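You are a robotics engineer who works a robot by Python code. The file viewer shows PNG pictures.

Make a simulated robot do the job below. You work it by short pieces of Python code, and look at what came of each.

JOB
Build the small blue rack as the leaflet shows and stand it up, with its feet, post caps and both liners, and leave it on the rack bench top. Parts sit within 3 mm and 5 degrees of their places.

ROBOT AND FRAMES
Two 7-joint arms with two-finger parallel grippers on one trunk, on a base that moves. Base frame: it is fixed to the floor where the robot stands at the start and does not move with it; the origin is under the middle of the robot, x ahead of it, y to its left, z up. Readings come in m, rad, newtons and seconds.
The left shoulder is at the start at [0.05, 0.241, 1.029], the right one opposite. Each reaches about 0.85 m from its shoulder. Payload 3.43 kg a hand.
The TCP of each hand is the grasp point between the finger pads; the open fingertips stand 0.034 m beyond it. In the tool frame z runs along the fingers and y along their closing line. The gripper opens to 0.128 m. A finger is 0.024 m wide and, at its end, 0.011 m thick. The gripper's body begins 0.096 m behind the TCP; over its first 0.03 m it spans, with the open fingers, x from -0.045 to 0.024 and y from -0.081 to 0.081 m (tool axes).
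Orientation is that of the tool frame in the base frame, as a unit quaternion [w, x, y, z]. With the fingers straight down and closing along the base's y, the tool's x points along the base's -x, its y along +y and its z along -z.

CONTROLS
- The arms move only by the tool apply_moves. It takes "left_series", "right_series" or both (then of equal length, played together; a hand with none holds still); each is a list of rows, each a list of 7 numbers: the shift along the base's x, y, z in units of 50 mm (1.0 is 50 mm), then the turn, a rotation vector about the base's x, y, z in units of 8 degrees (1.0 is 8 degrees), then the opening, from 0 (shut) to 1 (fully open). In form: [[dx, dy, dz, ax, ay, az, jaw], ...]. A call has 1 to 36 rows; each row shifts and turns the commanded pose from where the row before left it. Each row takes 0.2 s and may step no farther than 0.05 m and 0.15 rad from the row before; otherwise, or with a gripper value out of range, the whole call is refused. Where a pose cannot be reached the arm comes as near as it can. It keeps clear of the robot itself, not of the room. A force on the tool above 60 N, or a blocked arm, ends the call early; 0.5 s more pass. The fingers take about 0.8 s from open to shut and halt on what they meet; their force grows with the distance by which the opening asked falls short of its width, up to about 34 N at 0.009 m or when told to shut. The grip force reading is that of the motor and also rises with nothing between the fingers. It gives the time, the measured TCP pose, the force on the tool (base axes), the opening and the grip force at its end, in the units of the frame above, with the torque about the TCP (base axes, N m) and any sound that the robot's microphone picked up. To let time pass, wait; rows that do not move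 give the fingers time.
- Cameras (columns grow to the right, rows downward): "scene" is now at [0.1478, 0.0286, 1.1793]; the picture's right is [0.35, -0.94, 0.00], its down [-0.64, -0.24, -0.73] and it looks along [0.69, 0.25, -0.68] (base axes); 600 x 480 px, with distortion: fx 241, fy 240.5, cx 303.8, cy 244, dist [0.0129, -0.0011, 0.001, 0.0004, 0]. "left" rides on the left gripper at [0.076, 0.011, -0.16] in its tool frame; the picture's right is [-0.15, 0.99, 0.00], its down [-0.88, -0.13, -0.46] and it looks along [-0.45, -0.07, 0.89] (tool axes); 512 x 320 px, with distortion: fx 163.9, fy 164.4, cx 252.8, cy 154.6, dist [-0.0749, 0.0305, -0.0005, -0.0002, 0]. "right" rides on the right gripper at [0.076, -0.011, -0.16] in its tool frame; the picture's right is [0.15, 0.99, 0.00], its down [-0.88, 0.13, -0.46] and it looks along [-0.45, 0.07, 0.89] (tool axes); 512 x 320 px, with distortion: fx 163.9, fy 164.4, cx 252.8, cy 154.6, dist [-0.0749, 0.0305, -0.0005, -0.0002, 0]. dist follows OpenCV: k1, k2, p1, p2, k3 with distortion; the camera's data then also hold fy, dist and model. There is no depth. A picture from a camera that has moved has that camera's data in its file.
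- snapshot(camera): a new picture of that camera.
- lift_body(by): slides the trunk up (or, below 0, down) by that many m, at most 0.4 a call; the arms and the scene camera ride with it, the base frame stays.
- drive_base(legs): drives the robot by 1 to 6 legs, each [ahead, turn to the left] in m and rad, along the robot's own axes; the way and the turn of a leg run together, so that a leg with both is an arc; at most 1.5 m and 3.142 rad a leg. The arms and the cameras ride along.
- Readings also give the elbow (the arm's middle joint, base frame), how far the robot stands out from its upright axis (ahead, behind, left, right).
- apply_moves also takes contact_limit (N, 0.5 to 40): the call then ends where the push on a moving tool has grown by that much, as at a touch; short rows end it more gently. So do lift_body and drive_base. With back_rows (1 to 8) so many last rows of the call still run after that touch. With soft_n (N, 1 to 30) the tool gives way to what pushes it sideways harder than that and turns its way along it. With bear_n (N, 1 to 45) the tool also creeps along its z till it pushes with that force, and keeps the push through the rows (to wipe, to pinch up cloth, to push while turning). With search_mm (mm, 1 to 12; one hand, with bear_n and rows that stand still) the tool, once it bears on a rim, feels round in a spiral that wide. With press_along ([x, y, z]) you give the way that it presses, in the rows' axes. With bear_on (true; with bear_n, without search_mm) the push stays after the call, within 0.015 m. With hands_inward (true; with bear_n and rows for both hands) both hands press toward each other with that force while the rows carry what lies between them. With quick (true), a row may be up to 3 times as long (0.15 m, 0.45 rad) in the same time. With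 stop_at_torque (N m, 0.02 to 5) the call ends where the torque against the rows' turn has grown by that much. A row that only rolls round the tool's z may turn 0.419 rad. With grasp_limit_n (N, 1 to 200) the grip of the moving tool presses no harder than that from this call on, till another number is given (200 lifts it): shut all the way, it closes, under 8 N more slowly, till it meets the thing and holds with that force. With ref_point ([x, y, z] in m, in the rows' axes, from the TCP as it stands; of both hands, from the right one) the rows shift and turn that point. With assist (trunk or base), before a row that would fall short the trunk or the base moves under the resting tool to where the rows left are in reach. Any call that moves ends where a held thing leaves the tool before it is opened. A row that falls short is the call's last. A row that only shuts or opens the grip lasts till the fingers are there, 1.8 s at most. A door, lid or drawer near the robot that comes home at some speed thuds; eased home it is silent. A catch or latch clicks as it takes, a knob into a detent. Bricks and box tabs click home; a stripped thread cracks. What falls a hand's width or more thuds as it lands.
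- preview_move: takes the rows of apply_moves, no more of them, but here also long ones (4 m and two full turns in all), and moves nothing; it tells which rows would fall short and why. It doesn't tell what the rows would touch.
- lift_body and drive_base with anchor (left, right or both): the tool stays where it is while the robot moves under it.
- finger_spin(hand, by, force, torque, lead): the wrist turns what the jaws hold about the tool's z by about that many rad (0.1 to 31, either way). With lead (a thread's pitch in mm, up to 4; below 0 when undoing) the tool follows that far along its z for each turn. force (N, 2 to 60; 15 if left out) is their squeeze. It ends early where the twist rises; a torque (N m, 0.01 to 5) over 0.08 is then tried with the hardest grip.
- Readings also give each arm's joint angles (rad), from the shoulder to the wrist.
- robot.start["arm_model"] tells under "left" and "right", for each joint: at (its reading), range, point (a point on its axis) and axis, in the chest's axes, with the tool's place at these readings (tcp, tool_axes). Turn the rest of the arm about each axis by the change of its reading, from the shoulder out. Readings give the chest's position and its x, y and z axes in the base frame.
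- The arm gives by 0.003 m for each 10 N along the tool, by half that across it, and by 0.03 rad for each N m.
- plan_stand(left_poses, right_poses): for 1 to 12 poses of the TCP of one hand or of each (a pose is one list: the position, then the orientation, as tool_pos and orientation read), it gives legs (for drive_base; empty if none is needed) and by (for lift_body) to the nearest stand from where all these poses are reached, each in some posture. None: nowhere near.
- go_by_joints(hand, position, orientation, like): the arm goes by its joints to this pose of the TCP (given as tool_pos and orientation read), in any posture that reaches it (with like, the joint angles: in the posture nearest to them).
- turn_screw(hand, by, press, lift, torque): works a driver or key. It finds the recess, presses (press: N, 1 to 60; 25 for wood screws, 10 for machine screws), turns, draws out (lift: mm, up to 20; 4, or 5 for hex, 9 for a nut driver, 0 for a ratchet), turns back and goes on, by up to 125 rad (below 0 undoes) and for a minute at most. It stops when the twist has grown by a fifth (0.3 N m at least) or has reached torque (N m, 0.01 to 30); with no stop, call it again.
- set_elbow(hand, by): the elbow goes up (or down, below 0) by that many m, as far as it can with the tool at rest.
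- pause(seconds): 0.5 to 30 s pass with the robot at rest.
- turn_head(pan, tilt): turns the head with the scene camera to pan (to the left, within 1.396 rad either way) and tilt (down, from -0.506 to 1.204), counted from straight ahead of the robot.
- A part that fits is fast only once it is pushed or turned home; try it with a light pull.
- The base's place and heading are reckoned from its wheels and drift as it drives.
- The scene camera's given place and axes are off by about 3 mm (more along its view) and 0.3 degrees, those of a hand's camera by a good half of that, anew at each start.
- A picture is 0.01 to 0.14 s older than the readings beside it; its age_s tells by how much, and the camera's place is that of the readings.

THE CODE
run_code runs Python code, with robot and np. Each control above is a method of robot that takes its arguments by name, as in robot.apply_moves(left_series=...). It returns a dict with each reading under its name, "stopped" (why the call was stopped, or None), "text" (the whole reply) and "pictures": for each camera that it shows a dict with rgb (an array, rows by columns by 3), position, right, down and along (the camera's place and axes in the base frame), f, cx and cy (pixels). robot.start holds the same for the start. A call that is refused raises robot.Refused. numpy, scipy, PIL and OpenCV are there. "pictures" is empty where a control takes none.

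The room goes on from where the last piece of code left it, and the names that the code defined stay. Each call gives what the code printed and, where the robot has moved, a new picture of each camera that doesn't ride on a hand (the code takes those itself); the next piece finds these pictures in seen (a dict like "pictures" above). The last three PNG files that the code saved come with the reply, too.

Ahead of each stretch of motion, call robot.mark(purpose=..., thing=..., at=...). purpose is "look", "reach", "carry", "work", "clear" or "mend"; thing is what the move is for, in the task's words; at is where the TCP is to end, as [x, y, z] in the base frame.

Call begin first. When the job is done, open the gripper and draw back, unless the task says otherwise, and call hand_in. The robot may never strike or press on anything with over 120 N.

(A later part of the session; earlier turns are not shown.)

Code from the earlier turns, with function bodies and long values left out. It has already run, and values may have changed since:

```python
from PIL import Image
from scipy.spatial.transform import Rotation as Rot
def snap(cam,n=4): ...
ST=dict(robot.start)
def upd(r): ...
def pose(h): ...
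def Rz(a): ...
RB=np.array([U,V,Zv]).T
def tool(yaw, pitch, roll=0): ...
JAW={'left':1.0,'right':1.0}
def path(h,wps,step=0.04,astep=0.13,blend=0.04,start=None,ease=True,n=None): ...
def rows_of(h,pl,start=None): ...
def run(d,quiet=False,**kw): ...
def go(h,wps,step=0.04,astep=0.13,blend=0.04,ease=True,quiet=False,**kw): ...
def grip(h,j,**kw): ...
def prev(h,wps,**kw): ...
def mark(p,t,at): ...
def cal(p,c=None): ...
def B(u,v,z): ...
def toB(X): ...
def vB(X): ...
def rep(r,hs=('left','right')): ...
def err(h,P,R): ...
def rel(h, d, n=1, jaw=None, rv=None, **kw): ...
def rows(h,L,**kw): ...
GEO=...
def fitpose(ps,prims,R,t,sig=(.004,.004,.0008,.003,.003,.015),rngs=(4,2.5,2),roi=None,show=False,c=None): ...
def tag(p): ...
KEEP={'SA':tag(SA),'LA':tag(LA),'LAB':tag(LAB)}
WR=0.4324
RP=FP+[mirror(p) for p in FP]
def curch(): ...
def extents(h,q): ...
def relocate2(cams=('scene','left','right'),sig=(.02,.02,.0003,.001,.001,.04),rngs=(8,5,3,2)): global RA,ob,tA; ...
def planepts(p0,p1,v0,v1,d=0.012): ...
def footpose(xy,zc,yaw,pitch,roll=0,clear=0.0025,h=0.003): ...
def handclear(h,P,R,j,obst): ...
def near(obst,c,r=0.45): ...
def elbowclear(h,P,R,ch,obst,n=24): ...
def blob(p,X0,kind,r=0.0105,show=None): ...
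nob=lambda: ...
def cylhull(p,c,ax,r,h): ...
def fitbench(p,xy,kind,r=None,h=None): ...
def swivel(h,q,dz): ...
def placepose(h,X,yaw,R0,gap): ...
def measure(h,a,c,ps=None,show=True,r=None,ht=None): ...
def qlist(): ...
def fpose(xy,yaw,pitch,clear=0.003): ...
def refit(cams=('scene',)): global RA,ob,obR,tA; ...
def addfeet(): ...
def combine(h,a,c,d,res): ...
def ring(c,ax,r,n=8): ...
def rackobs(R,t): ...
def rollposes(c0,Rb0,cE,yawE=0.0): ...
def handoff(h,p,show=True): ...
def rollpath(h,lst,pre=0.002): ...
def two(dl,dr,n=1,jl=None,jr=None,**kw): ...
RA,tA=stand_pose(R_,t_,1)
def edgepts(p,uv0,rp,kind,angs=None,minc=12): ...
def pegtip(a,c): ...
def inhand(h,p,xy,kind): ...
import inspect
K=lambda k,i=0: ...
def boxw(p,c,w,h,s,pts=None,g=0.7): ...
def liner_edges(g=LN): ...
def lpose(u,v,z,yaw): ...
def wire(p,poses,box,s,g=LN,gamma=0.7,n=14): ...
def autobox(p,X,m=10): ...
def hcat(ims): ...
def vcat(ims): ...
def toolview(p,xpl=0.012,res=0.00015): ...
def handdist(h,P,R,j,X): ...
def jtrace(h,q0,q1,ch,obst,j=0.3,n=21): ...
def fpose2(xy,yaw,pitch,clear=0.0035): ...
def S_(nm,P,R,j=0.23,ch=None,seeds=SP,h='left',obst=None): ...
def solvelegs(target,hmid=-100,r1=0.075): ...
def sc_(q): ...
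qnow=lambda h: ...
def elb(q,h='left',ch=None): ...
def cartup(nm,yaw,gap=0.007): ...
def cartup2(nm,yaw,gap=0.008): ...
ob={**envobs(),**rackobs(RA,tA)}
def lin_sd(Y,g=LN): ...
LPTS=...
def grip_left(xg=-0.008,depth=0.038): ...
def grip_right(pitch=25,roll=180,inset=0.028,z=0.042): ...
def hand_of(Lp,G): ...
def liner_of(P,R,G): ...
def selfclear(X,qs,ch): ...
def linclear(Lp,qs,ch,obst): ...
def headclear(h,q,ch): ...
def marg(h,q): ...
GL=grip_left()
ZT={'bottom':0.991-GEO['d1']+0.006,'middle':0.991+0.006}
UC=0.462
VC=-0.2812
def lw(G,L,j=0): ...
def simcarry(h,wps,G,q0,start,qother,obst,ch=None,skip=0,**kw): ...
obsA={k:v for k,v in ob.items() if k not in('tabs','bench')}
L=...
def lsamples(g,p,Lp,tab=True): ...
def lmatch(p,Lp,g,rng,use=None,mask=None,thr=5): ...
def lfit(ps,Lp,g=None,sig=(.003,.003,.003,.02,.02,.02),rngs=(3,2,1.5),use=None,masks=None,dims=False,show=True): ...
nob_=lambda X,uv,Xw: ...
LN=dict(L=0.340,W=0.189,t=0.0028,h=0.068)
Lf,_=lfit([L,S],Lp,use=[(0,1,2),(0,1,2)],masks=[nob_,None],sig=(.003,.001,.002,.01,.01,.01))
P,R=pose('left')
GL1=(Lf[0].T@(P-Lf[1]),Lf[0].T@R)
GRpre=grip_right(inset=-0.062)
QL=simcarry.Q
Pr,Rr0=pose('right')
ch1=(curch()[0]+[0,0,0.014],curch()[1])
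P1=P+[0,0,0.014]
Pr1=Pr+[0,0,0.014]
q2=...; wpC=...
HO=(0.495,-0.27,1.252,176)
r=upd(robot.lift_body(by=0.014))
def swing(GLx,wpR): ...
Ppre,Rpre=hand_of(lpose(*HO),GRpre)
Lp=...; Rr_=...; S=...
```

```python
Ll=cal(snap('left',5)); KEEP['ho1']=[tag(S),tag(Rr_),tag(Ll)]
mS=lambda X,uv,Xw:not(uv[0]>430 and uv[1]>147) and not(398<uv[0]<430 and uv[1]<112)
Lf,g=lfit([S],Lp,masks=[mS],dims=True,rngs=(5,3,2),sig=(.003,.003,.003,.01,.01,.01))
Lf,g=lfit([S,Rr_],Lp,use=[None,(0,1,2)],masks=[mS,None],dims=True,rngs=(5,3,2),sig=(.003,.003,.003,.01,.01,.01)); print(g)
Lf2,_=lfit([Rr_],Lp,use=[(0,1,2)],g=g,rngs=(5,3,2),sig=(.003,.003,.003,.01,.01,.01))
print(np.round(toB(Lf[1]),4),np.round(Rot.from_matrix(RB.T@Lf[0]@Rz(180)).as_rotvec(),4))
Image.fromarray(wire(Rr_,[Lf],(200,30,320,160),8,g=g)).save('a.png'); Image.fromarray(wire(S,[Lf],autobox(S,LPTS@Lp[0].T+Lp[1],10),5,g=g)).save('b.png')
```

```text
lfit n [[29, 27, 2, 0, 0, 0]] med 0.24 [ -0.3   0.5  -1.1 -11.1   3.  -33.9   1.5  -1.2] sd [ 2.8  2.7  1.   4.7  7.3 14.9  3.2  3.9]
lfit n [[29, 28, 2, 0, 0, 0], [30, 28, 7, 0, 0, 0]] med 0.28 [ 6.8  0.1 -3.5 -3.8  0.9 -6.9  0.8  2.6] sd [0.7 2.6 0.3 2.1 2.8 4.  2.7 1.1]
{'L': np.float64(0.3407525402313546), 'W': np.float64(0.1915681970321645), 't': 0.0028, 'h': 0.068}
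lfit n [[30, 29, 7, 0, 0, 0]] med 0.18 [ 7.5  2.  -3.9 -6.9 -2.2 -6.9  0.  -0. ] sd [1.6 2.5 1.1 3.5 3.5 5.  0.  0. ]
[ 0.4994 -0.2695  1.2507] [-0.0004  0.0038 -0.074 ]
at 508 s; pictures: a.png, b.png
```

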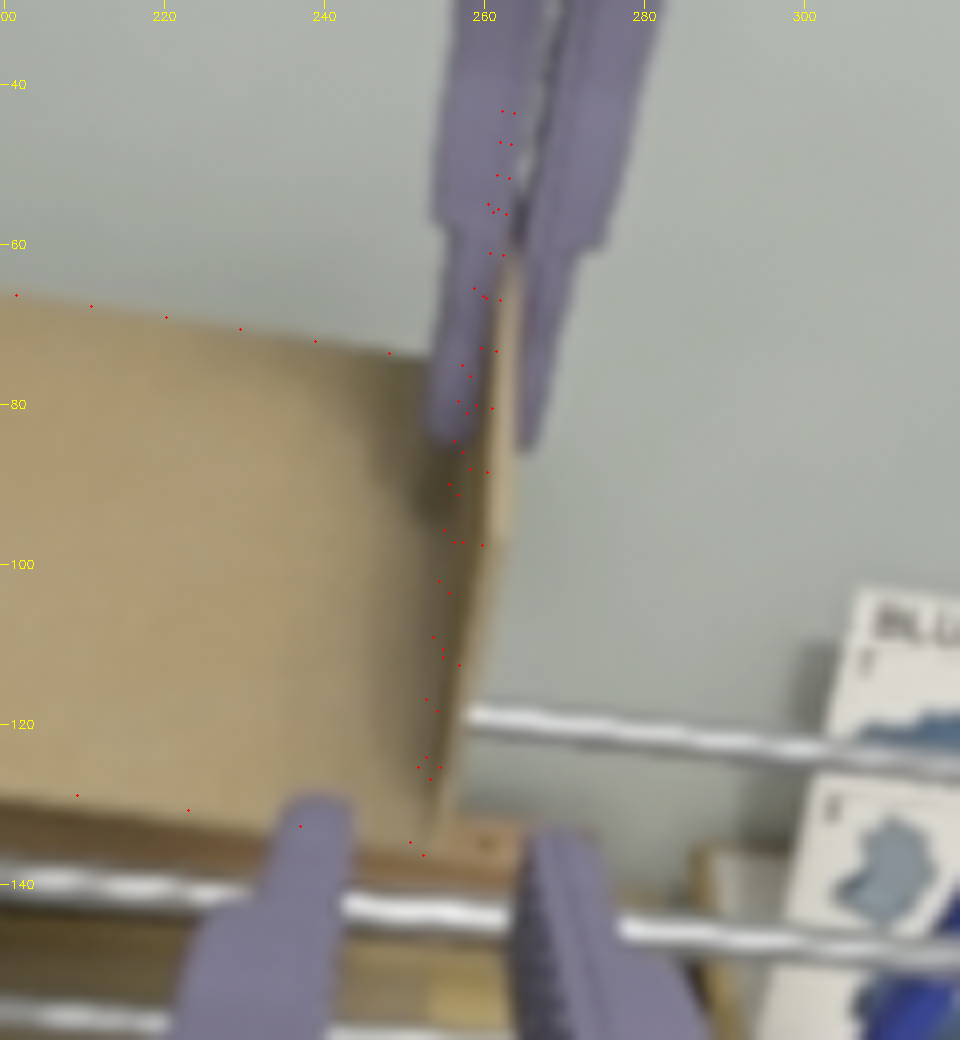

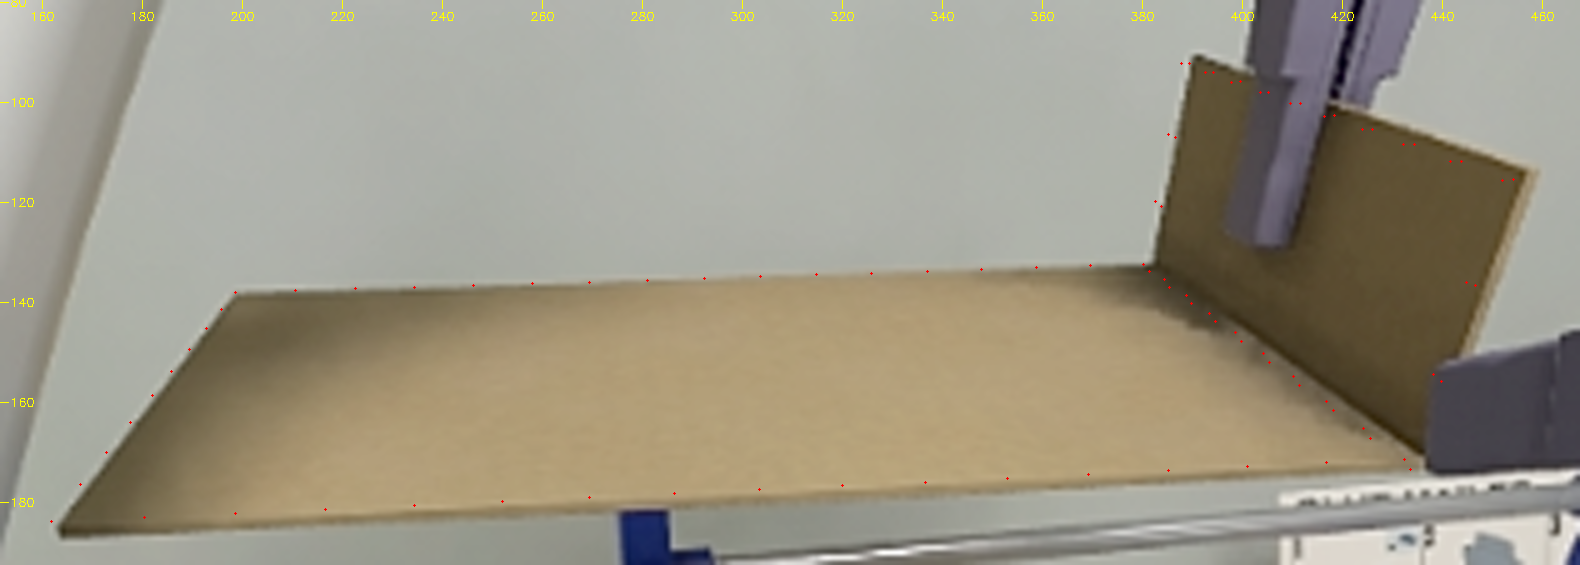

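```python
src=inspect.getsource(lsamples).replace("y if sg*c[0]<w else -t-y","y if sg*c[0]>w else -t-y"); exec(src)
src=inspect.getsource(lmatch).replace("0.55<ins[2]/ins[0]<0.80","0.40<ins[2]/ins[0]<0.86"); exec(src)
Lf,g=lfit([S],Lp,masks=[mS],dims=True,rngs=(5,3,2),sig=(.003,.003,.003,.01,.01,.01)); print(g)
mR=lambda X,uv,Xw:not(X[2]>0.06 and uv[1]<88) and not(X[2]>0.005 and X[0]<0)
LfR,gR=lfit([Rr_],Lp,masks=[mR],dims=True,rngs=(5,3,2),sig=(.003,.003,.003,.01,.01,.01)); print(gR)
for x in(Lf,LfR): print(np.round(toB(x[1]),4),np.round(Rot.from_matrix(RB.T@x[0]@Rz(180)).as_rotvec(),4))
Image.fromarray(wire(Rr_,[LfR],(0,30,320,160),4.5,g=gR)).save('a.png'); Image.fromarray(wire(S,[Lf],autobox(S,LPTS@Lp[0].T+Lp[1],10),5,g=g)).save('b.png')
```

```text
lfit n [[30, 30, 18, 9, 7, 4]] med 0.13 [-4.8  3.9  0.3 -3.8 -3.1 -3.4 -7.6 -5.6] sd [1.6 1.1 0.5 1.5 1.6 2.6 1.7 1.2]
{'L': np.float64(0.33237999740392116), 'W': np.float64(0.18337822244508842), 't': 0.0028, 'h': 0.068}
lfit n [[30, 29, 18, 2, 0, 7]] med 0.09 [  1.4  -1.1  -0.2 -12.4  -8.5 -14.5  -0.9  -3.5] sd [2.2 0.6 1.5 3.7 3.4 5.2 3.1 2. ]
{'L': np.float64(0.3390835677532317), 'W': np.float64(0.18546782683962587), 't': 0.0028, 'h': 0.068}
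[ 0.4884 -0.2656  1.2544] [-0.0002 -0.0001 -0.0705]
[ 0.4926 -0.2705  1.2554] [-0.0087 -0.0059 -0.0816]
at 508 s; pictures: a.png, b.png
```

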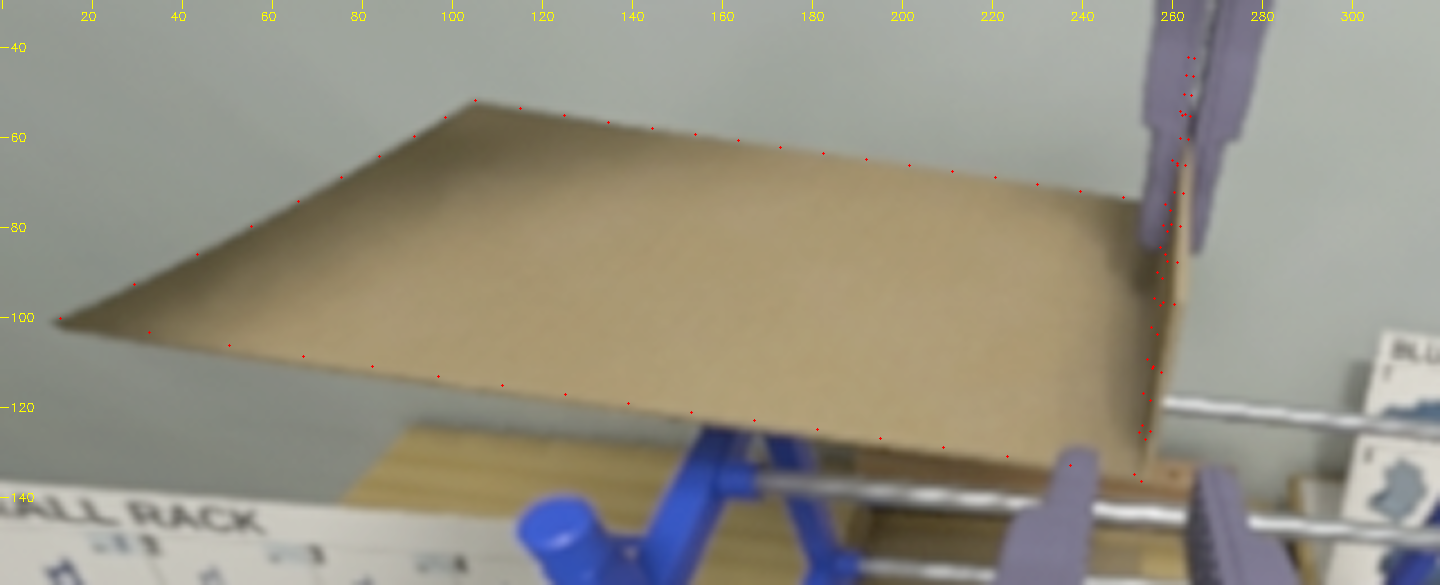

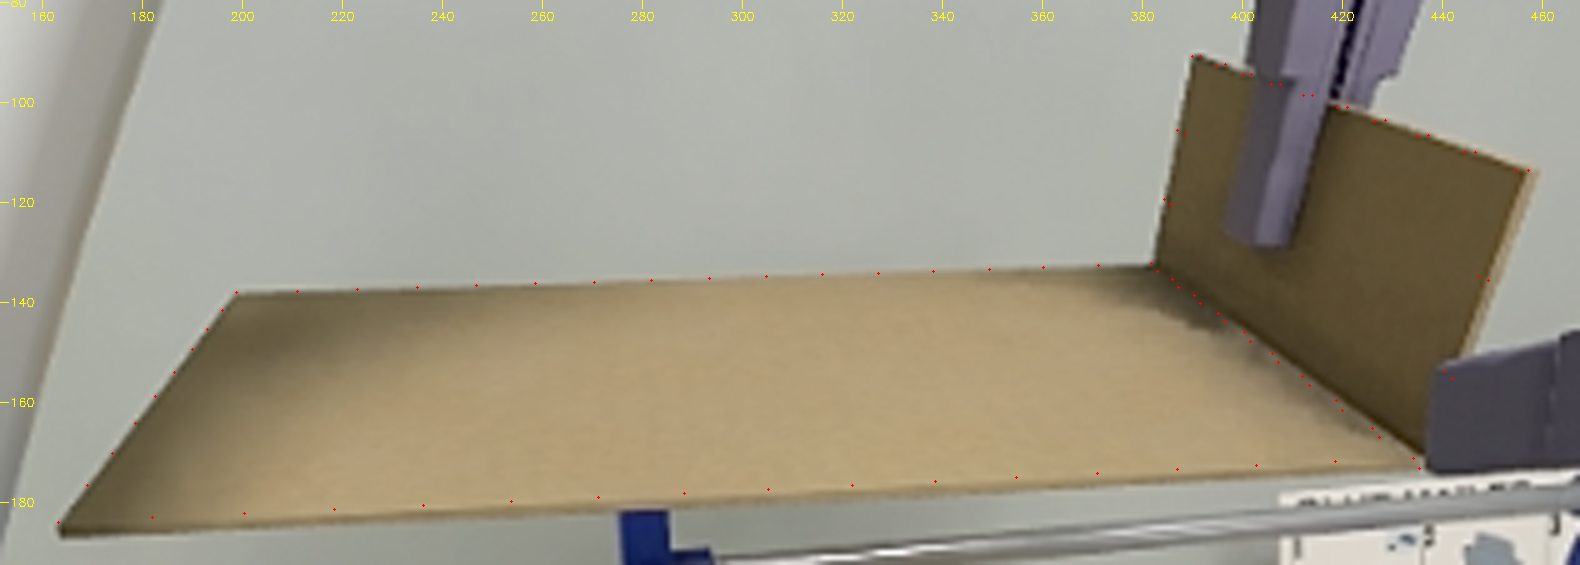

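```python
LN=dict(L=0.338,W=0.187,t=0.0028,h=0.068); VT=VC-LN['L']/2
lin_sd.__defaults__=(LN,); liner_edges.__defaults__=(LN,); wire.__defaults__=(LN,0.7,14); GR=grip_right()
Lh=(Lp[0],Lp[1]+RB@np.array([0,-0.0005,0])); Ph,Rh=hand_of(Lh,GR)
pr=prev('right',[(Ph,Rh,0.13)],step=0.025)
if 'every row' in pr['text']:
    mark('reach','upper liner by the front of its tab',Ph)
    go('right',[(Ph,Rh,0.13)],step=0.025); print(err('right',Ph,Rh)); rep(r:=ST|{'text':'','stopped':None},('left',))
    Rr_=cal(snap('right',6)); Lp=liner_of(*pose('left'),GL1)
    Image.fromarray(wire(Rr_,[Lp],(190,20,330,210),6)).save('a.png')
    Image.fromarray(toolview(Rr_,xpl=0.015)).save('b.png')
```

```text
6 every row is in reach
right B [ 0.4264 -0.2635  1.2967] F [ 1.1 -0.1  0.1] T [-0.02 -0.02  0.  ] w 0.0174 g 0.1 elb [-0.05 -0.39  1.35] q [ 1.96  0.17 -1.43  1.69 -1.93  0.84  0.87]
t 509.9 chest z 1.2277 ['stops so far: 1']
(array([-2.2,  0.9,  1. ]), array([-4.1,  2.1,  0.9]))
left B [ 0.5047 -0.2688  1.3187] F [-0.5  0.4 -0.3] T [-0.03 -0.    0.  ] w 0.0019 g 34.1 elb [0.43 0.   1.45] q [ 2.46  0.36 -2.3   0.87 -0.75  1.88  1.29]
t 509.9 chest z 1.2277
at 510 s; pictures: scene, a.png, b.png
```

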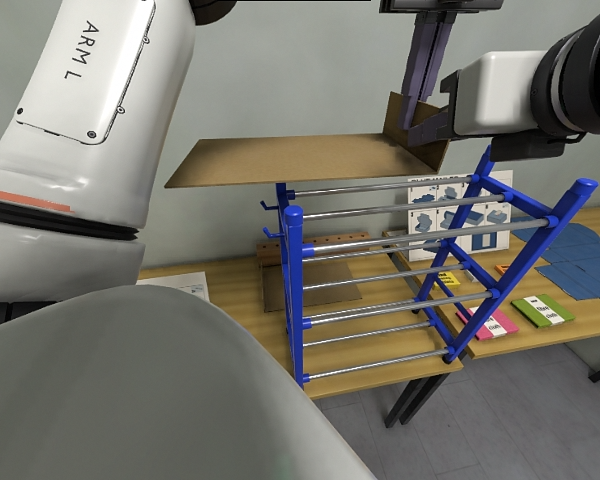

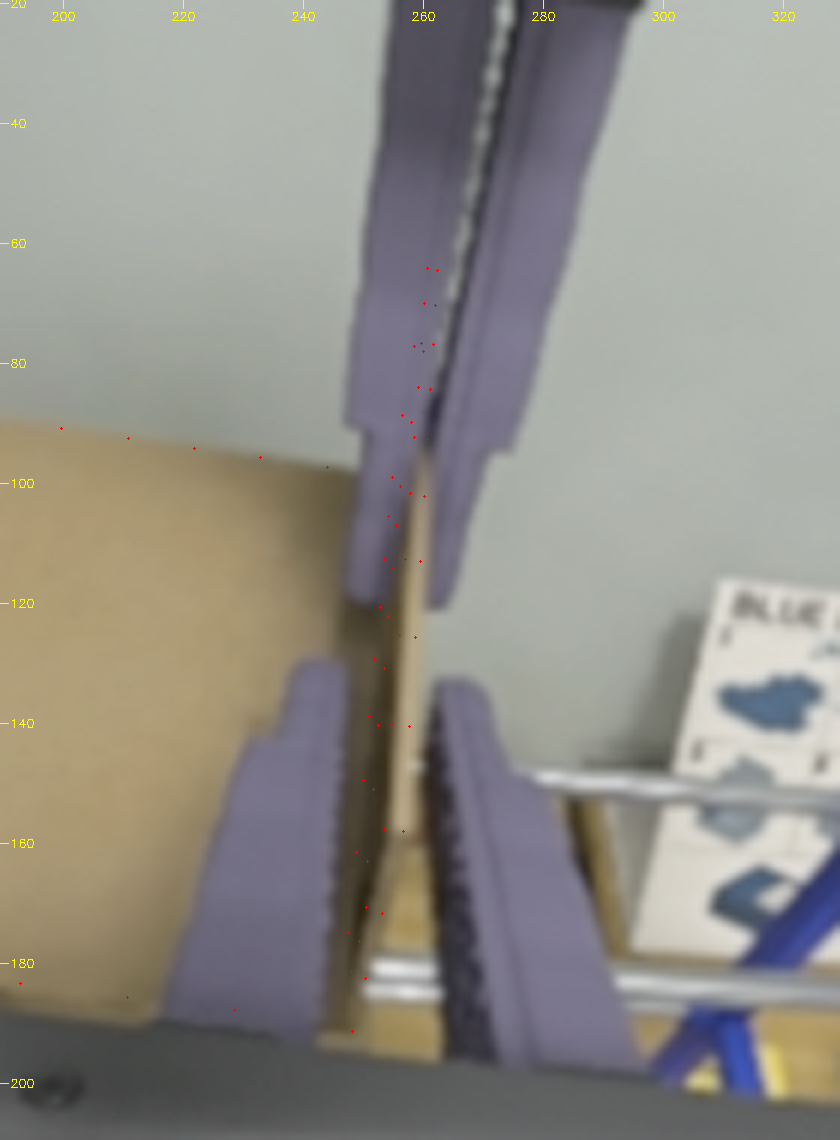

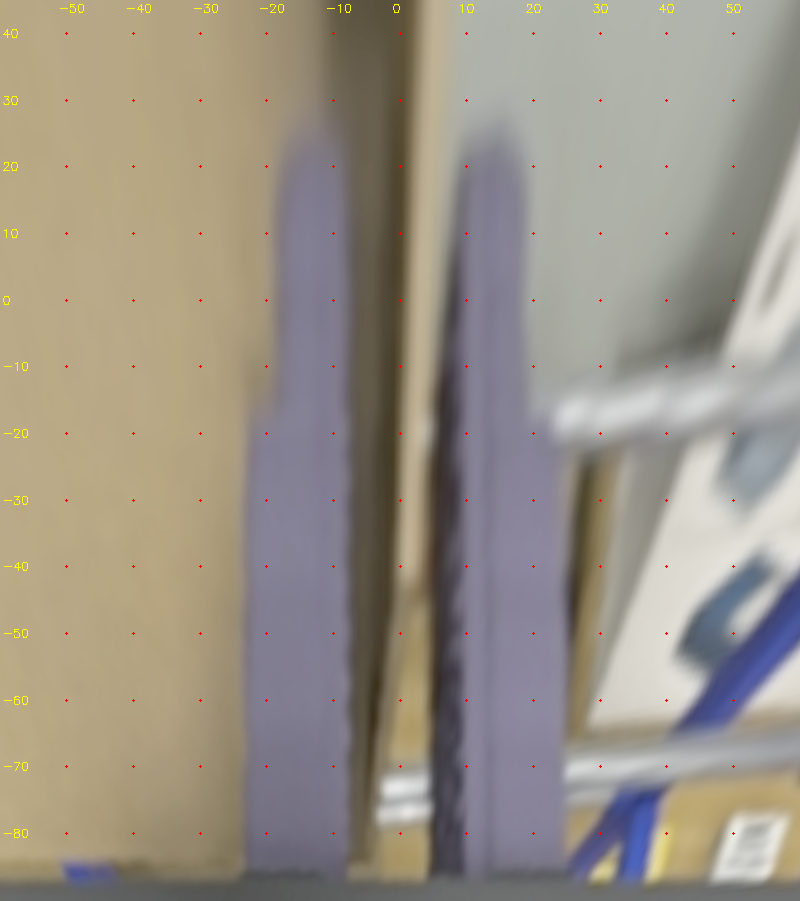

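```python
def leftoff():
    P,R=pose('left'); ax=RB@np.array([-0.84,-0.54,0]); Rt=Rot.from_rotvec(ax*np.radians(10)).as_matrix()@R
    return [(P+RB@np.array([-0.012,0.004,0.05]),Rt,0.3)]
JAW['left']=0.3; w=leftoff(); print(np.round(vB(w[0][1][:,2]),2)); simcarry('left',w,None,qnow('left'),pose('left'),qnow('right'),obsA); pr=prev('left',w); JAW['left']=0
if simcarry.err<0.003 and 'every row' in pr['text']:
    mark('reach','upper liner by the front of its tab',Ph)
    r=grip('right',0.0); rep(r,('left',))
    Lp=liner_of(*pose('left'),GL1); P,R=pose('right'); GR1=(Lp[0].T@(P-Lp[1]),Lp[0].T@R); print(np.round(GR1[0]*1000,1))
    if ST['right_finger_force']>25 and ST['right_gripper_width']>0.001:
        mark('clear','upper liner',w[0][0])
        rows('left',[(0,0,0,0.15),(0,0,0,0.3)]); go('left',leftoff(),step=0.025)
        S=cal(snap('scene',5)); Rr_=cal(snap('right',5)); Lp=liner_of(*pose('right'),GR1); rep(r,('right',))
        Image.fromarray(wire(Rr_,[Lp],(0,20,330,210),4.5)).save('a.png'); Image.fromarray(wire(S,[Lp],autobox(S,LPTS@Lp[0].T+Lp[1],10),5)).save('b.png')
```

```text
[ 0.09 -0.15 -0.98]
left rows 3 err 0.0002 marg 0.15 dq 0.07 q [ 2.61  0.4  -2.28  0.97 -0.78  1.8   1.35] elb [0.42 0.04 1.47] {}
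3 every row is in reach
right B [ 0.4276 -0.2651  1.2984] F [ 0.6 -0.2 -0.2] T [ 0.02  0.03 -0.04] w 0.0025 g 33.5 elb [-0.05 -0.39  1.35] q [ 1.96  0.17 -1.43  1.69 -1.93  0.84  0.87]
t 510.7 chest z 1.2277 ['stops so far: 1']
left B [ 0.5047 -0.2687  1.3188] F [0.7 0.3 0.3] T [-0.04  0.01  0.  ] w 0.0019 g 33.4 elb [0.43 0.   1.45] q [ 2.46  0.36 -2.3   0.87 -0.75  1.88  1.29]
t 510.7 chest z 1.2277 ['stops so far: 1']
[66.7 -0.2 44.7]
left B [ 0.5046 -0.2688  1.3189] F [ 0.1 -0.3  0. ] T [-0.   -0.04  0.  ] w 0.038 g 0.0 elb [0.43 0.   1.45] q [ 2.46  0.36 -2.3   0.87 -0.75  1.88  1.29]
t 511.9 chest z 1.2277 ['stops so far: 1']
left B [ 0.4926 -0.2639  1.3679] F [-0.2 -0.3 -0.1] T [ 0.01 -0.   -0.03] w 0.038 g 0.1 elb [0.42 0.04 1.47] q [ 2.59  0.41 -2.22  0.97 -0.83  1.82  1.36]
t 513.2 chest z 1.2274 ['stops so far: 1']
right B [ 0.4274 -0.2652  1.2982] F [ 0.4 -0.1  0.2] T [-0.04  0.01 -0.01] w 0.0022 g 34.3 elb [-0.05 -0.39  1.35] q [ 1.96  0.17 -1.43  1.69 -1.93  0.84  0.87]
t 513.2 chest z 1.2274 ['stops so far: 1']
at 513 s; pictures: scene, a.png, b.png
```

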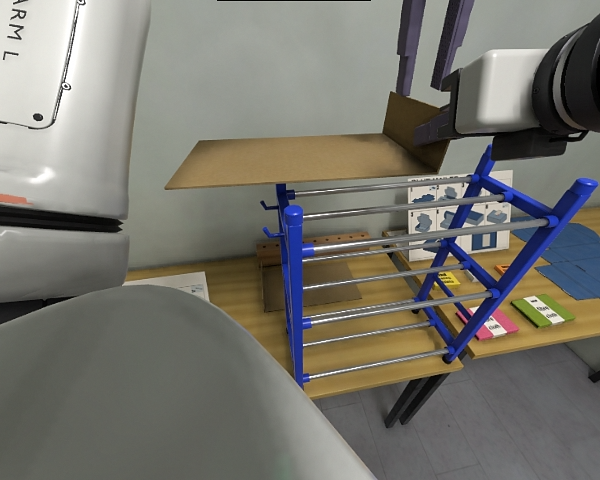

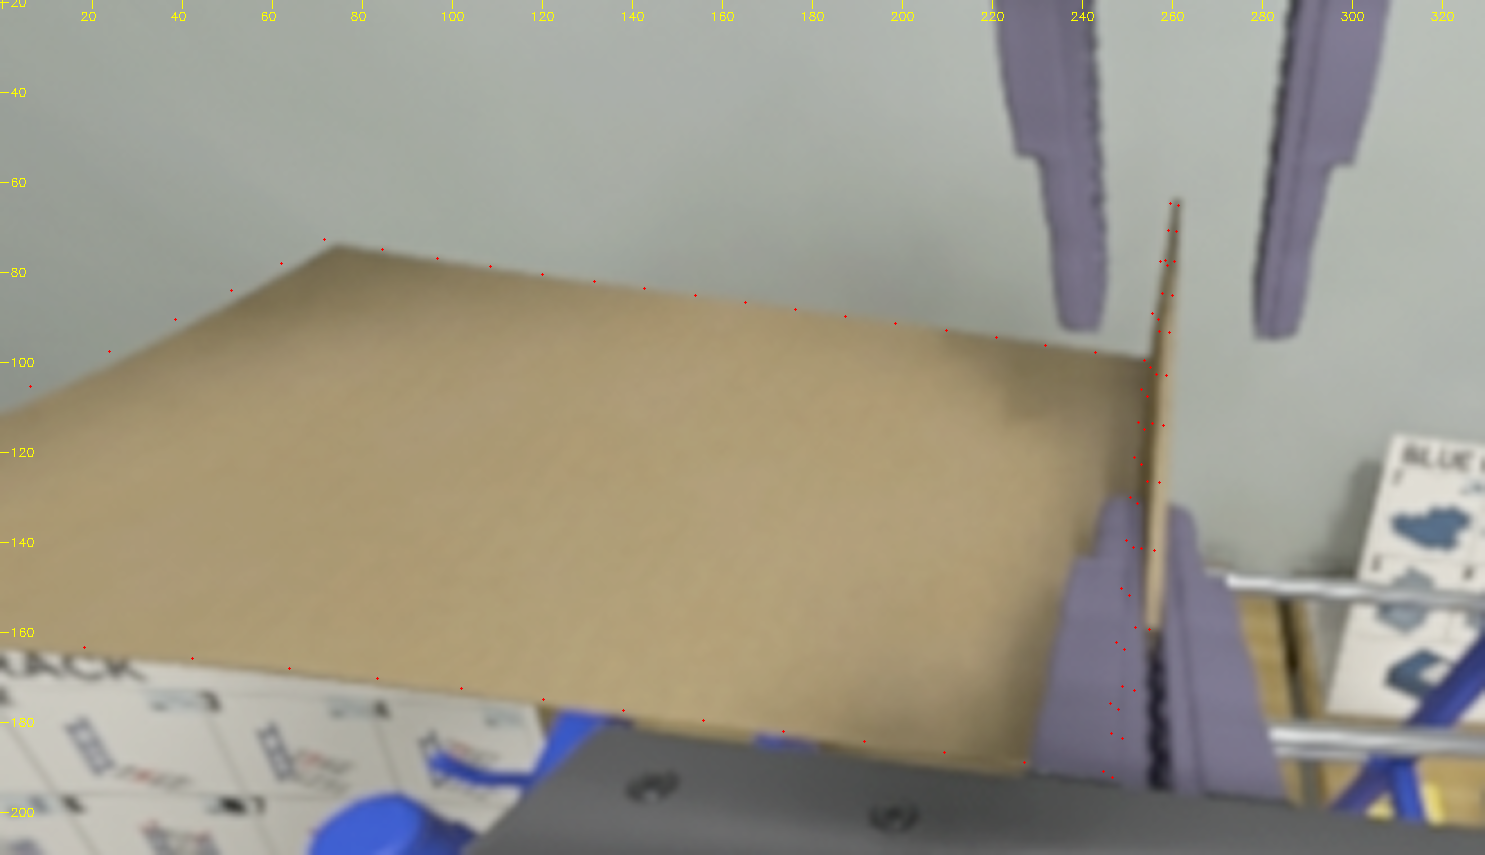

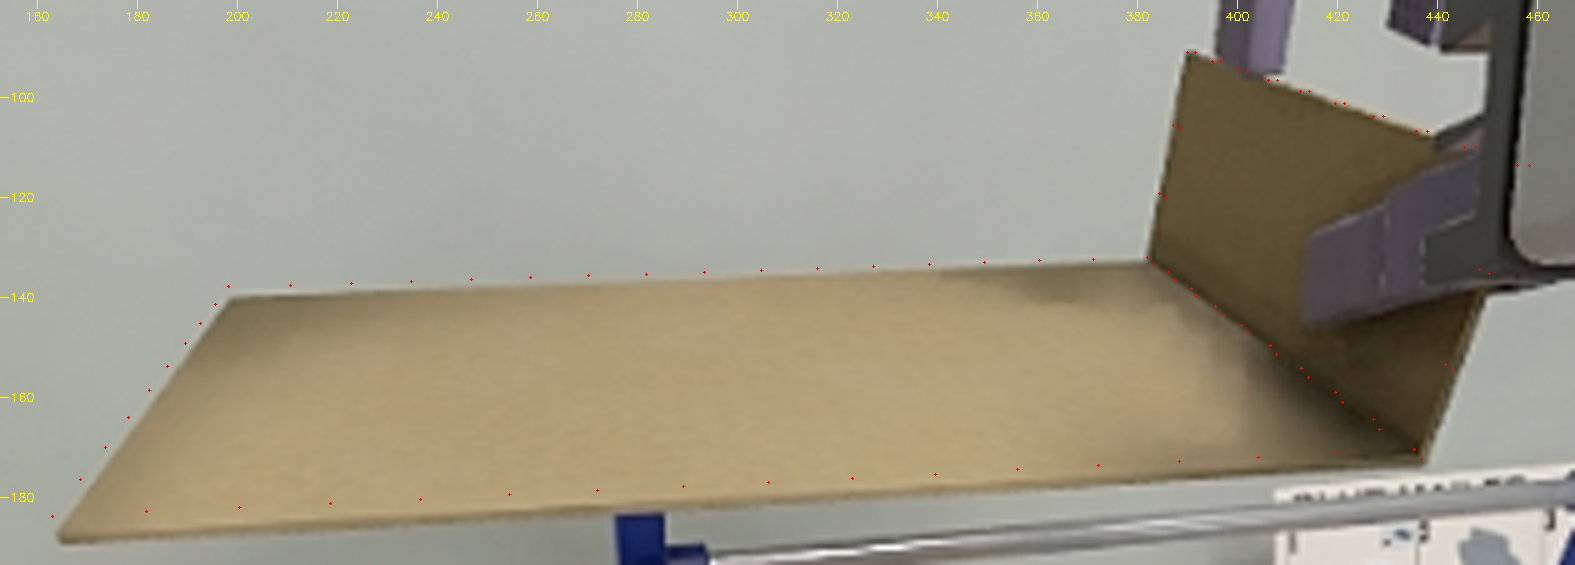

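```python
KEEP['ho1b']=[tag(S),tag(Rr_)]
P,R=pose('right'); GR1=(np.array([GR1[0][0],-LN['t']/2,GR1[0][2]]),GR1[1]); Lp=liner_of(P,R,GR1)
mS=lambda X,uv,Xw:not(uv[0]>436 and uv[1]<142) and not(394<uv[0]<412 and uv[1]<100)
mR=lambda X,uv,Xw:uv[1]<178
Lf,_=lfit([S,Rr_],Lp,use=[None,(0,1,2)],masks=[mS,mR],rngs=(5,3,2),sig=(.003,.0025,.003,.015,.015,.015))
GR1=(Lf[0].T@(P-Lf[1]),Lf[0].T@R); print(np.round(GR1[0]*1000,1),np.round(Rot.from_matrix(GR1[1]@GR[1].T).as_rotvec()*1000,1))
def insertpath(G,tier,up=0.014):
    z=ZT[tier]; return lw(G,[(0.47,-0.37,1.258,178),(0.36,-0.47,1.258,180),(0.256,-0.47,1.25,180),(0.256,-0.465,z+0.035,180),(0.32,VT,z+0.024,180),(UC,VT,z+up,180)])
LL0=(0.7235,0.0015,0.700,0.2); Pg2,Rg2=hand_of(lpose(*LL0),GL)
wpR=insertpath(GR1,'bottom'); q3,p3=simcarry('right',wpR,GR1,qnow('right'),pose('right'),qnow('left'),obsA,blend=0.02); QR=simcarry.Q
wpL=[(B(0.50,-0.19,1.35),tool(95,90,0),0.3),(B(0.56,-0.09,1.31),tool(35,90,0),0.2),(B(0.67,-0.01,1.27),tool(10,88,0),0.1),(B(0.70,0.0,1.1),Rg2,0.1),(Pg2+[0,0,0.075],Rg2,0.1)]
q1,p1=simcarry('left',wpL,None,qnow('left'),pose('left'),qnow('right'),obsA); QL=simcarry.Q; print(np.round(QL[::4],2))
```

```text
lfit n [[30, 30, 18, 8, 7, 2], [30, 12, 11, 0, 0, 0]] med 0.42 [ 0.4  0.4 -1.7 -5.1 -1.   2.  -0.   0. ] sd [0.2 0.3 0.1 1.3 1.6 2.3 0.  0. ]
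[67.4 -0.9 45.7] [-2.9 -4.  -1.3]
right rows 28 err 0.0002 marg 0.53 dq 0.18 q [ 0.86  0.21 -1.29  0.95 -1.13  0.3  -1.18] elb [-0.08 -0.35  1.03] {'body': (58, 19), 'lup': (64, 0), 'caps': (21, 0), 'rackrods': (14, 27), 'rackframes': (20, 0), 'arm:caps:fing': (62, 5), 'arm:rackframes:fing': (13, 26)}
left rows 36 err 0.0001 marg 0.00 dq 0.22 q [ 1.9   1.29 -2.55  1.32 -1.28  0.96 -2.21] elb [0.55 0.19 1.24] {'arm:caps:fing': (38, 20), 'arm:rackframes:fing': (44, 19), 'arm:rackframes:cam': (69, 28)}
[[ 2.59  0.43 -2.22  0.99 -0.83  1.82  1.31]
 [ 2.58  0.51 -2.14  1.04 -0.86  1.89  0.87]
 [ 2.56  0.57 -2.07  1.09 -0.9   1.98  0.39]
 [ 2.61  0.64 -2.14  1.17 -0.88  2.   -0.12]
 [ 2.68  0.8  -2.18  1.31 -0.95  2.01 -0.65]
 [ 2.8   0.95 -2.33  1.39 -1.02  2.01 -1.28]
 [ 2.85  1.18 -2.49  1.34 -1.28  1.96 -1.97]
 [ 2.69  1.43 -2.55  1.49 -1.45  1.72 -2.11]
 [ 2.25  1.43 -2.56  1.46 -1.44  1.27 -2.14]]
at 513 s; pictures: none, as the robot has not moved
```

```python
refit()
obsA={k:v for k,v in ob.items() if k not in('tabs','bench')}
wpR=insertpath(GR1,'bottom'); wpR[0]=lw(GR1,[(0.47,-0.37,1.255,178)])[0]
wpL=[(B(0.50,-0.20,1.366),tool(115,90,0),0.3),(B(0.56,-0.09,1.32),tool(40,90,0),0.2),(B(0.67,-0.01,1.27),tool(10,88,0),0.1),(B(0.70,0.0,1.1),Rg2,0.1),(Pg2+[0,0,0.075],Rg2,0.1)]
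wpL[0]=(wpL[0][0],Rot.from_rotvec(RB@np.array([-0.84,-0.54,0])*np.radians(6)).as_matrix()@wpL[0][1],0.3)
simcarry('right',wpR,GR1,qnow('right'),pose('right'),qnow('left'),obsA,blend=0.02); ok=simcarry.err<0.003 and min(v[0] for v in simcarry.best.values())>=12
simcarry('left',wpL,None,qnow('left'),pose('left'),qnow('right'),obsA); ok&=simcarry.err<0.003 and min(v[0] for v in simcarry.best.values())>=30
pl=path('left',wpL); n=len(pl); pr_=path('right',wpR,blend=0.02,n=n); print(n)
m=min(n,36); t=robot.preview_move(left_series=rows_of('left',pl)[:m],right_series=rows_of('right',pr_)[:m])['text']; print(t[:300])
if ok and 'every row' in t:
    mark('carry','first liner into the bottom tier',wpR[-1][0])
    run({'left':pl,'right':pr_}); print(err('right',*wpR[-1][:2]))
    S=cal(snap('scene',6)); Rr_=cal(snap('right',6)); Lp=liner_of(*pose('right'),GR1); print(np.round(toB(Lp[1]),4))
    Image.fromarray(wire(Rr_,[Lp],(0,0,340,210),4.5)).save('a.png'); Image.fromarray(wire(S,[Lp],autobox(S,LPTS@Lp[0].T+Lp[1],25),7)).save('b.png')
```

```text
fit n [602] rms 0.71 [-0.5  0.2 -0.4  2.2  2.7  3. ] sd [0.2 0.1 0.2 0.5 0.7 0.7]
[ 0.4628 -0.4971  0.991 ] [ 0.4602 -0.0647  0.991 ]
right rows 28 err 0.0002 marg 0.53 dq 0.18 q [ 0.86  0.21 -1.29  0.95 -1.13  0.3  -1.18] elb [-0.08 -0.35  1.03] {'body': (58, 19), 'lup': (64, 0), 'caps': (20, 0), 'rackrods': (14, 27), 'rackframes': (19, 0), 'arm:caps:fing': (62, 5), 'arm:rackframes:fing': (13, 27)}
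left rows 35 err 0.0002 marg 0.00 dq 0.21 q [ 1.9   1.29 -2.55  1.32 -1.28  0.96 -2.21] elb [0.55 0.19 1.24] {'arm:caps:fing': (45, 19), 'arm:rackframes:fing': (53, 18), 'arm:caps:cam': (68, 27)}
35
every row is in reach
left B [ 0.7166 -0.0022  0.8374] F [-0.6  0.4  0.5] T [-0.03  0.02  0.01] w 0.0138 g 0.0 elb [0.55 0.2  1.22] q [ 1.62  1.35 -2.14  1.32 -1.43  1.06 -2.17]
right B [ 0.3953 -0.4456  0.8235] F [-0.3 -0.1 -0.5] T [-0.06  0.01 -0.01] w 0.0022 g 34.1 elb [-0.09 -0.35  1.03] q [ 0.86  0.22 -1.29  0.96 -1.12  0.29 -1.19]
t 521.3 chest z 1.2237 ['stops so far: 1']
(array([ 0.7,  3.7, -2.6]), array([ 0.2, -7.8, -1.6]))
[ 0.463  -0.4466  0.7783]
at 521 s; pictures: scene, a.png, b.png
```

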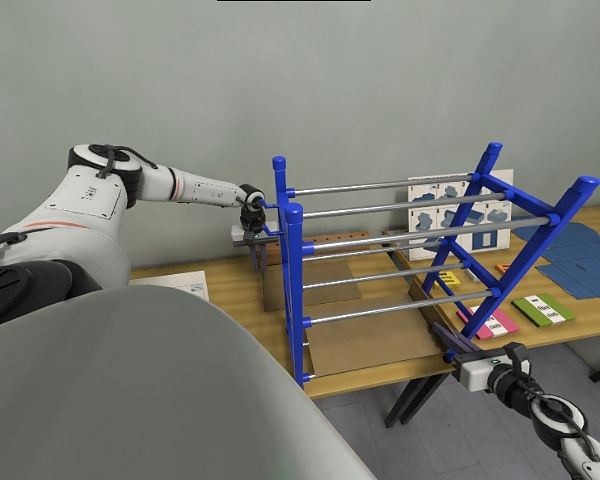

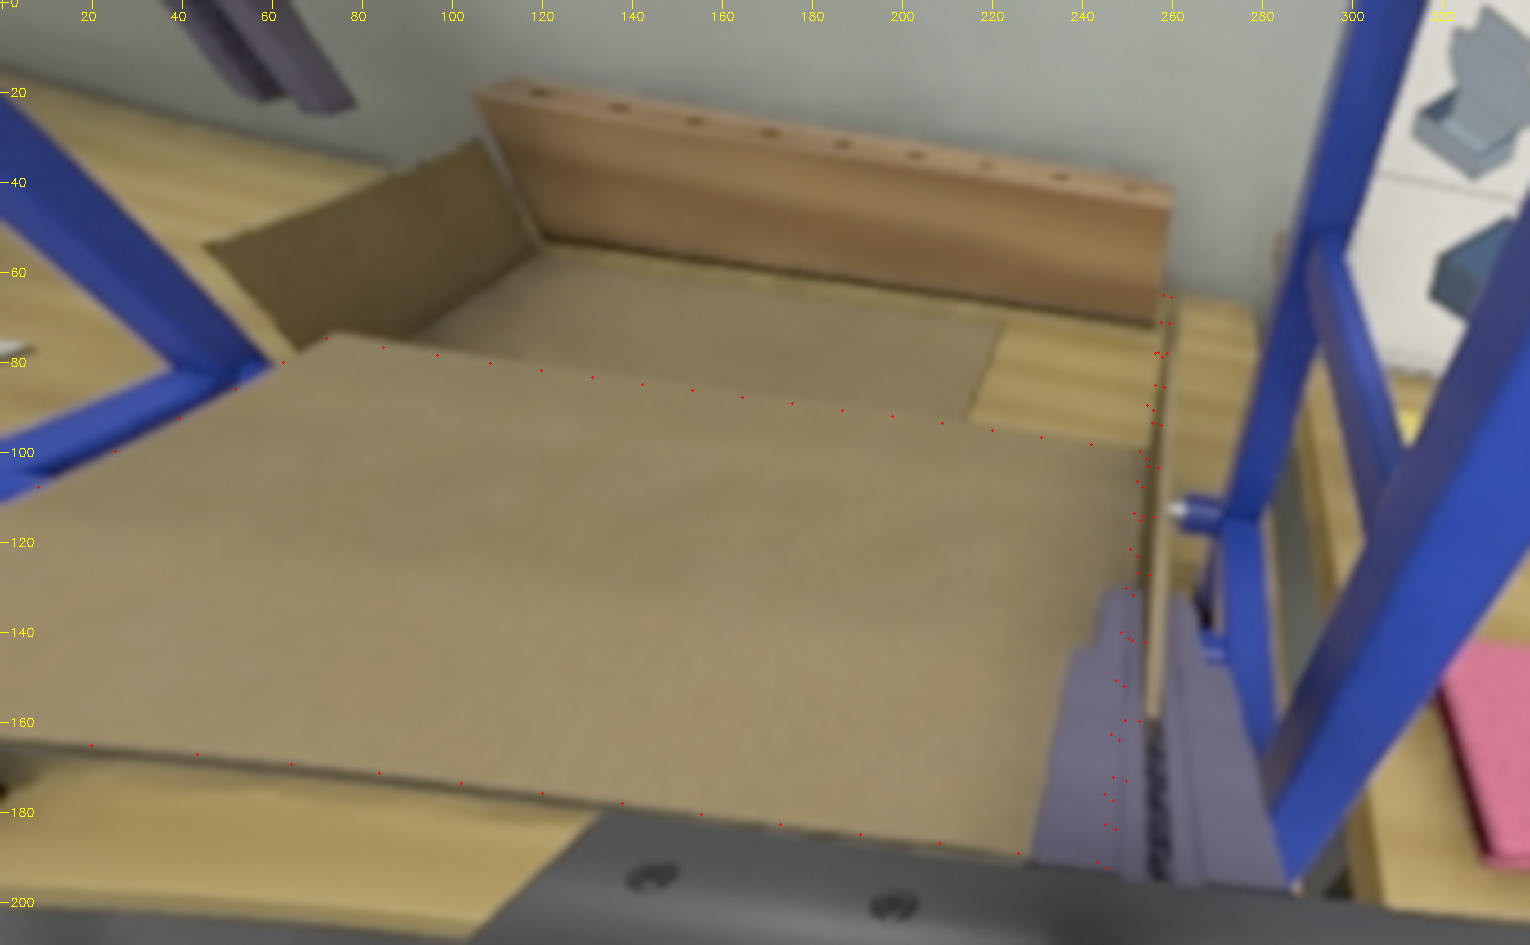

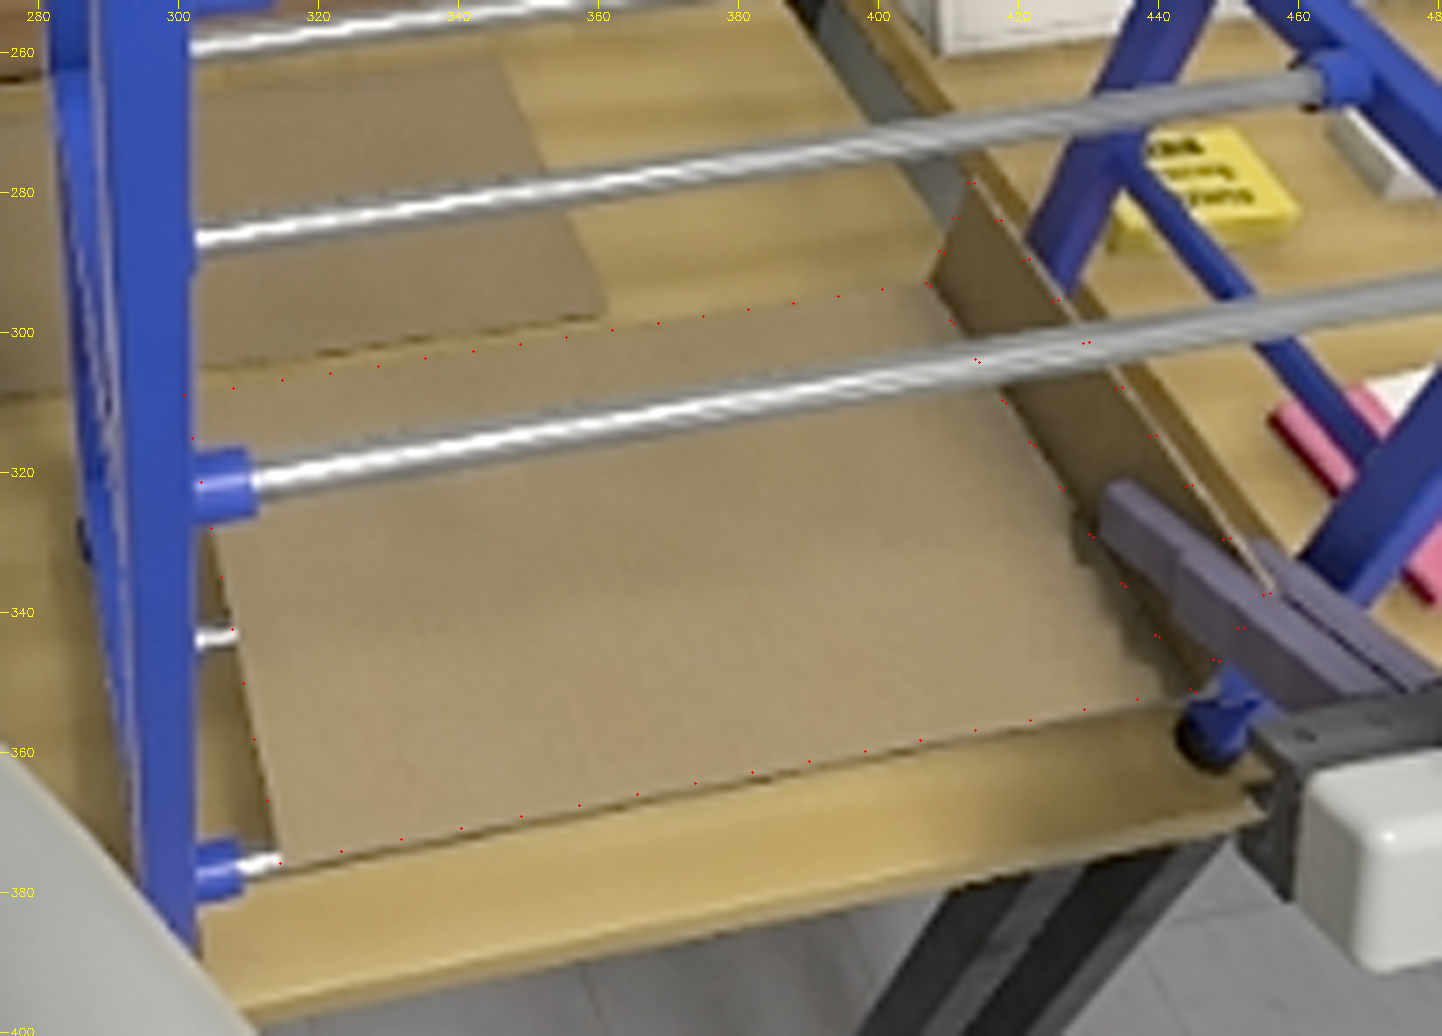

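```python
def seat_offset(p,Lp,tier,use,mask,sigz=0.0005,dims=False,sigt=0.003,g=None,show=True):
    """liner centre relative to the rack's middle, both fitted in the same picture"""
    bz={'bottom':-GEO['d1'],'middle':0.0}[tier]; xc=np.array([0,bz,WR/2]); c=RA@xc+tA
    Rr,tr=fitpose(p,RP,RA,tA,sig=(.003,.003,.002,.004,.004,.008),rngs=(3,2,1.5),c=c,show=show,roi=lambda X,uv:abs(X[:,1]-bz)<0.2)
    dR=Rr@RA.T; Lq=(dR@Lp[0],Lp[1]+np.array([0,0,(Rr@xc+tr-c)[2]]))
    Lf,gg=lfit([p],Lq,use=[use],masks=[mask],rngs=(4,3,2),sig=(.004,.004,sigz,sigt,sigt,.015),dims=dims,g=g,show=show)
    cl=Lf[1]+Lf[0]@np.array([0,-gg['L']/2,0]); d=vB(dR.T@(cl-(Rr@xc+tr))); ax=Rr[:,2]; ly=-Lf[0][:,1]; yaw=np.cross(ax,ly)[2]
    print(p['cam'],'centre offset (mm)',np.round(d*1000,1),'yaw (mrad) %.1f'%(yaw*1000),'L,W %.4f %.4f'%(gg['L'],gg['W'])); seat_offset.fit=(Lf,gg,Rr,tr); return d,yaw
mS=lambda X,uv,Xw:uv[0]>304 and not(uv[0]>430 and uv[1]>334) and not(X[2]>0.06 and (296<uv[1]<305 or uv[1]>330)) and not(X[1]<-0.33 and (316<uv[1]<327 or 341<uv[1]<346))
mR=lambda X,uv,Xw:uv[1]<176
for dims in(False,True):
    seat_offset(S,Lp,'bottom',None,mS,dims=dims); seat_offset(Rr_,Lp,'bottom',(0,1,2),mR,dims=dims)
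print('robot',np.round(vB(Lp[1]+Lp[0]@np.array([0,-LN['L']/2,0])-(RA@np.array([0,-GEO['d1'],WR/2])+tA))*1000,1))
```

```text
fit n [239] rms 0.62 [-0.6  1.3  1.6  9.8  3.2  0.7] sd [0.4 0.2 0.6 2.2 3.1 1.2]
lfit n [[27, 28, 9, 11, 6, 0]] med 0.47 [ -2.2   0.7   0.5  24.2 -60.5  16.2  -0.    0. ] sd [0.5 0.4 0.8 7.5 7.3 2.7 0.  0. ]
scene centre offset (mm) [ 0.   2.9 20. ] yaw (mrad) 10.0 L,W 0.3380 0.1870
fit n [152] rms 0.58 [  0.    0.3   2.4  -5.4  -3.9 -15.8] sd [0.3 0.2 0.3 1.2 3.  1.5]
lfit n [[25, 11, 11, 0, 0, 0]] med 0.10 [-2.1 -2.3  0.2  3.3 -1.3  8.6 -0.   0. ] sd [0.3 1.3 0.4 3.4 2.4 4.9 0.  0. ]
right centre offset (mm) [ 2.4  0.7 17.2] yaw (mrad) 1.1 L,W 0.3380 0.1870
fit n [239] rms 0.62 [-0.6  1.3  1.6  9.8  3.2  0.7] sd [0.4 0.2 0.6 2.2 3.1 1.2]
lfit n [[27, 27, 11, 12, 7, 0]] med 0.37 [ -1.5   0.9  -0.1  11.4 -10.2  -1.6  -0.8   6.3] sd [ 0.4  0.9  0.5 10.6 10.   5.8  1.2  1.1]
scene centre offset (mm) [ 0.7  2.7 19.5] yaw (mrad) -8.9 L,W 0.3372 0.1933
fit n [152] rms 0.58 [  0.    0.3   2.4  -5.4  -3.9 -15.8] sd [0.3 0.2 0.3 1.2 3.  1.5]
lfit n [[25, 11, 11, 0, 0, 0]] med 0.09 [-1.8 -0.7 -0.   3.6  0.1  9.1 -1.1  0.6] sd [0.5 3.3 0.5 3.5 2.6 5.  3.3 0.8]
right centre offset (mm) [ 2.7  1.7 17. ] yaw (mrad) 1.6 L,W 0.3369 0.1876
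robot [ 1.8  3.3 17.9]
at 521 s; pictures: none, as the robot has not moved
```

```python
mark('carry','first liner onto the bottom rods',pose('right')[0]+RB@np.array([-0.002,-0.002,-0.011]))
rel('right',(-0.001,0.0,-0.012),n=4,contact_limit=3)
S=cal(snap('scene',8)); Rr_=cal(snap('right',8)); Lp=liner_of(*pose('right'),GR1)
print('robot',np.round(vB(Lp[1]+Lp[0]@np.array([0,-LN['L']/2,0])-(RA@np.array([0,-GEO['d1'],WR/2])+tA))*1000,1),np.round(Rot.from_matrix(RB.T@Lp[0]@Rz(180)).as_rotvec()*1000,1))
seat_offset(S,Lp,'bottom',None,mS,dims=True,sigt=0.0003,sigz=0.0001); fS=seat_offset.fit; seat_offset(Rr_,Lp,'bottom',(0,1,2),mR,sigt=0.002,sigz=0.0001); fR=seat_offset.fit
Image.fromarray(wire(Rr_,[fR[0]],(0,40,340,210),4.5)).save('a.png'); Image.fromarray(wire(S,[fS[0]],autobox(S,LPTS@Lp[0].T+Lp[1],15),8,g=fS[1])).save('b.png')
```

```text
right B [ 0.396  -0.4483  0.8131] F [ 0.9 -0.2  2.9] T [-0.06  0.06  0.02] w 0.0022 g 34.5 elb [-0.08 -0.34  1.01] q [ 0.82  0.18 -1.23  0.9  -1.1   0.32 -1.28]
t 522.4 chest z 1.2239 ['stops so far: 1']
robot [2.5 0.8 7.9] [ 1.6 -9.7 -0.7]
fit n [245] rms 0.64 [-0.6  1.3  1.7  8.7  1.8  0.6] sd [0.4 0.2 0.6 2.1 2.8 1.1]
lfit n [[28, 27, 11, 13, 7, 0]] med 0.65 [  0.5   0.3  -0.    0.   -0.  -14.5   0.7  10.4] sd [0.5 0.6 0.1 0.3 0.3 3.7 0.7 1.1]
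scene centre offset (mm) [3.5 0.2 9.4] yaw (mrad) -21.0 L,W 0.3387 0.1974
fit n [154] rms 0.70 [ -1.    0.9   2.9  -4.8  -2.6 -16.1] sd [0.4 0.2 0.3 1.3 2.8 1.8]
lfit n [[22, 11, 11, 0, 0, 0]] med 0.10 [-3.5 -2.1 -0.   0.6  2.9 12.9 -0.  -0. ] sd [0.2 0.7 0.1 1.9 1.8 3.4 0.  0. ]
right centre offset (mm) [ 2.7 -2.3  7. ] yaw (mrad) 6.3 L,W 0.3380 0.1870
at 522 s; pictures: scene, a.png, b.png
```

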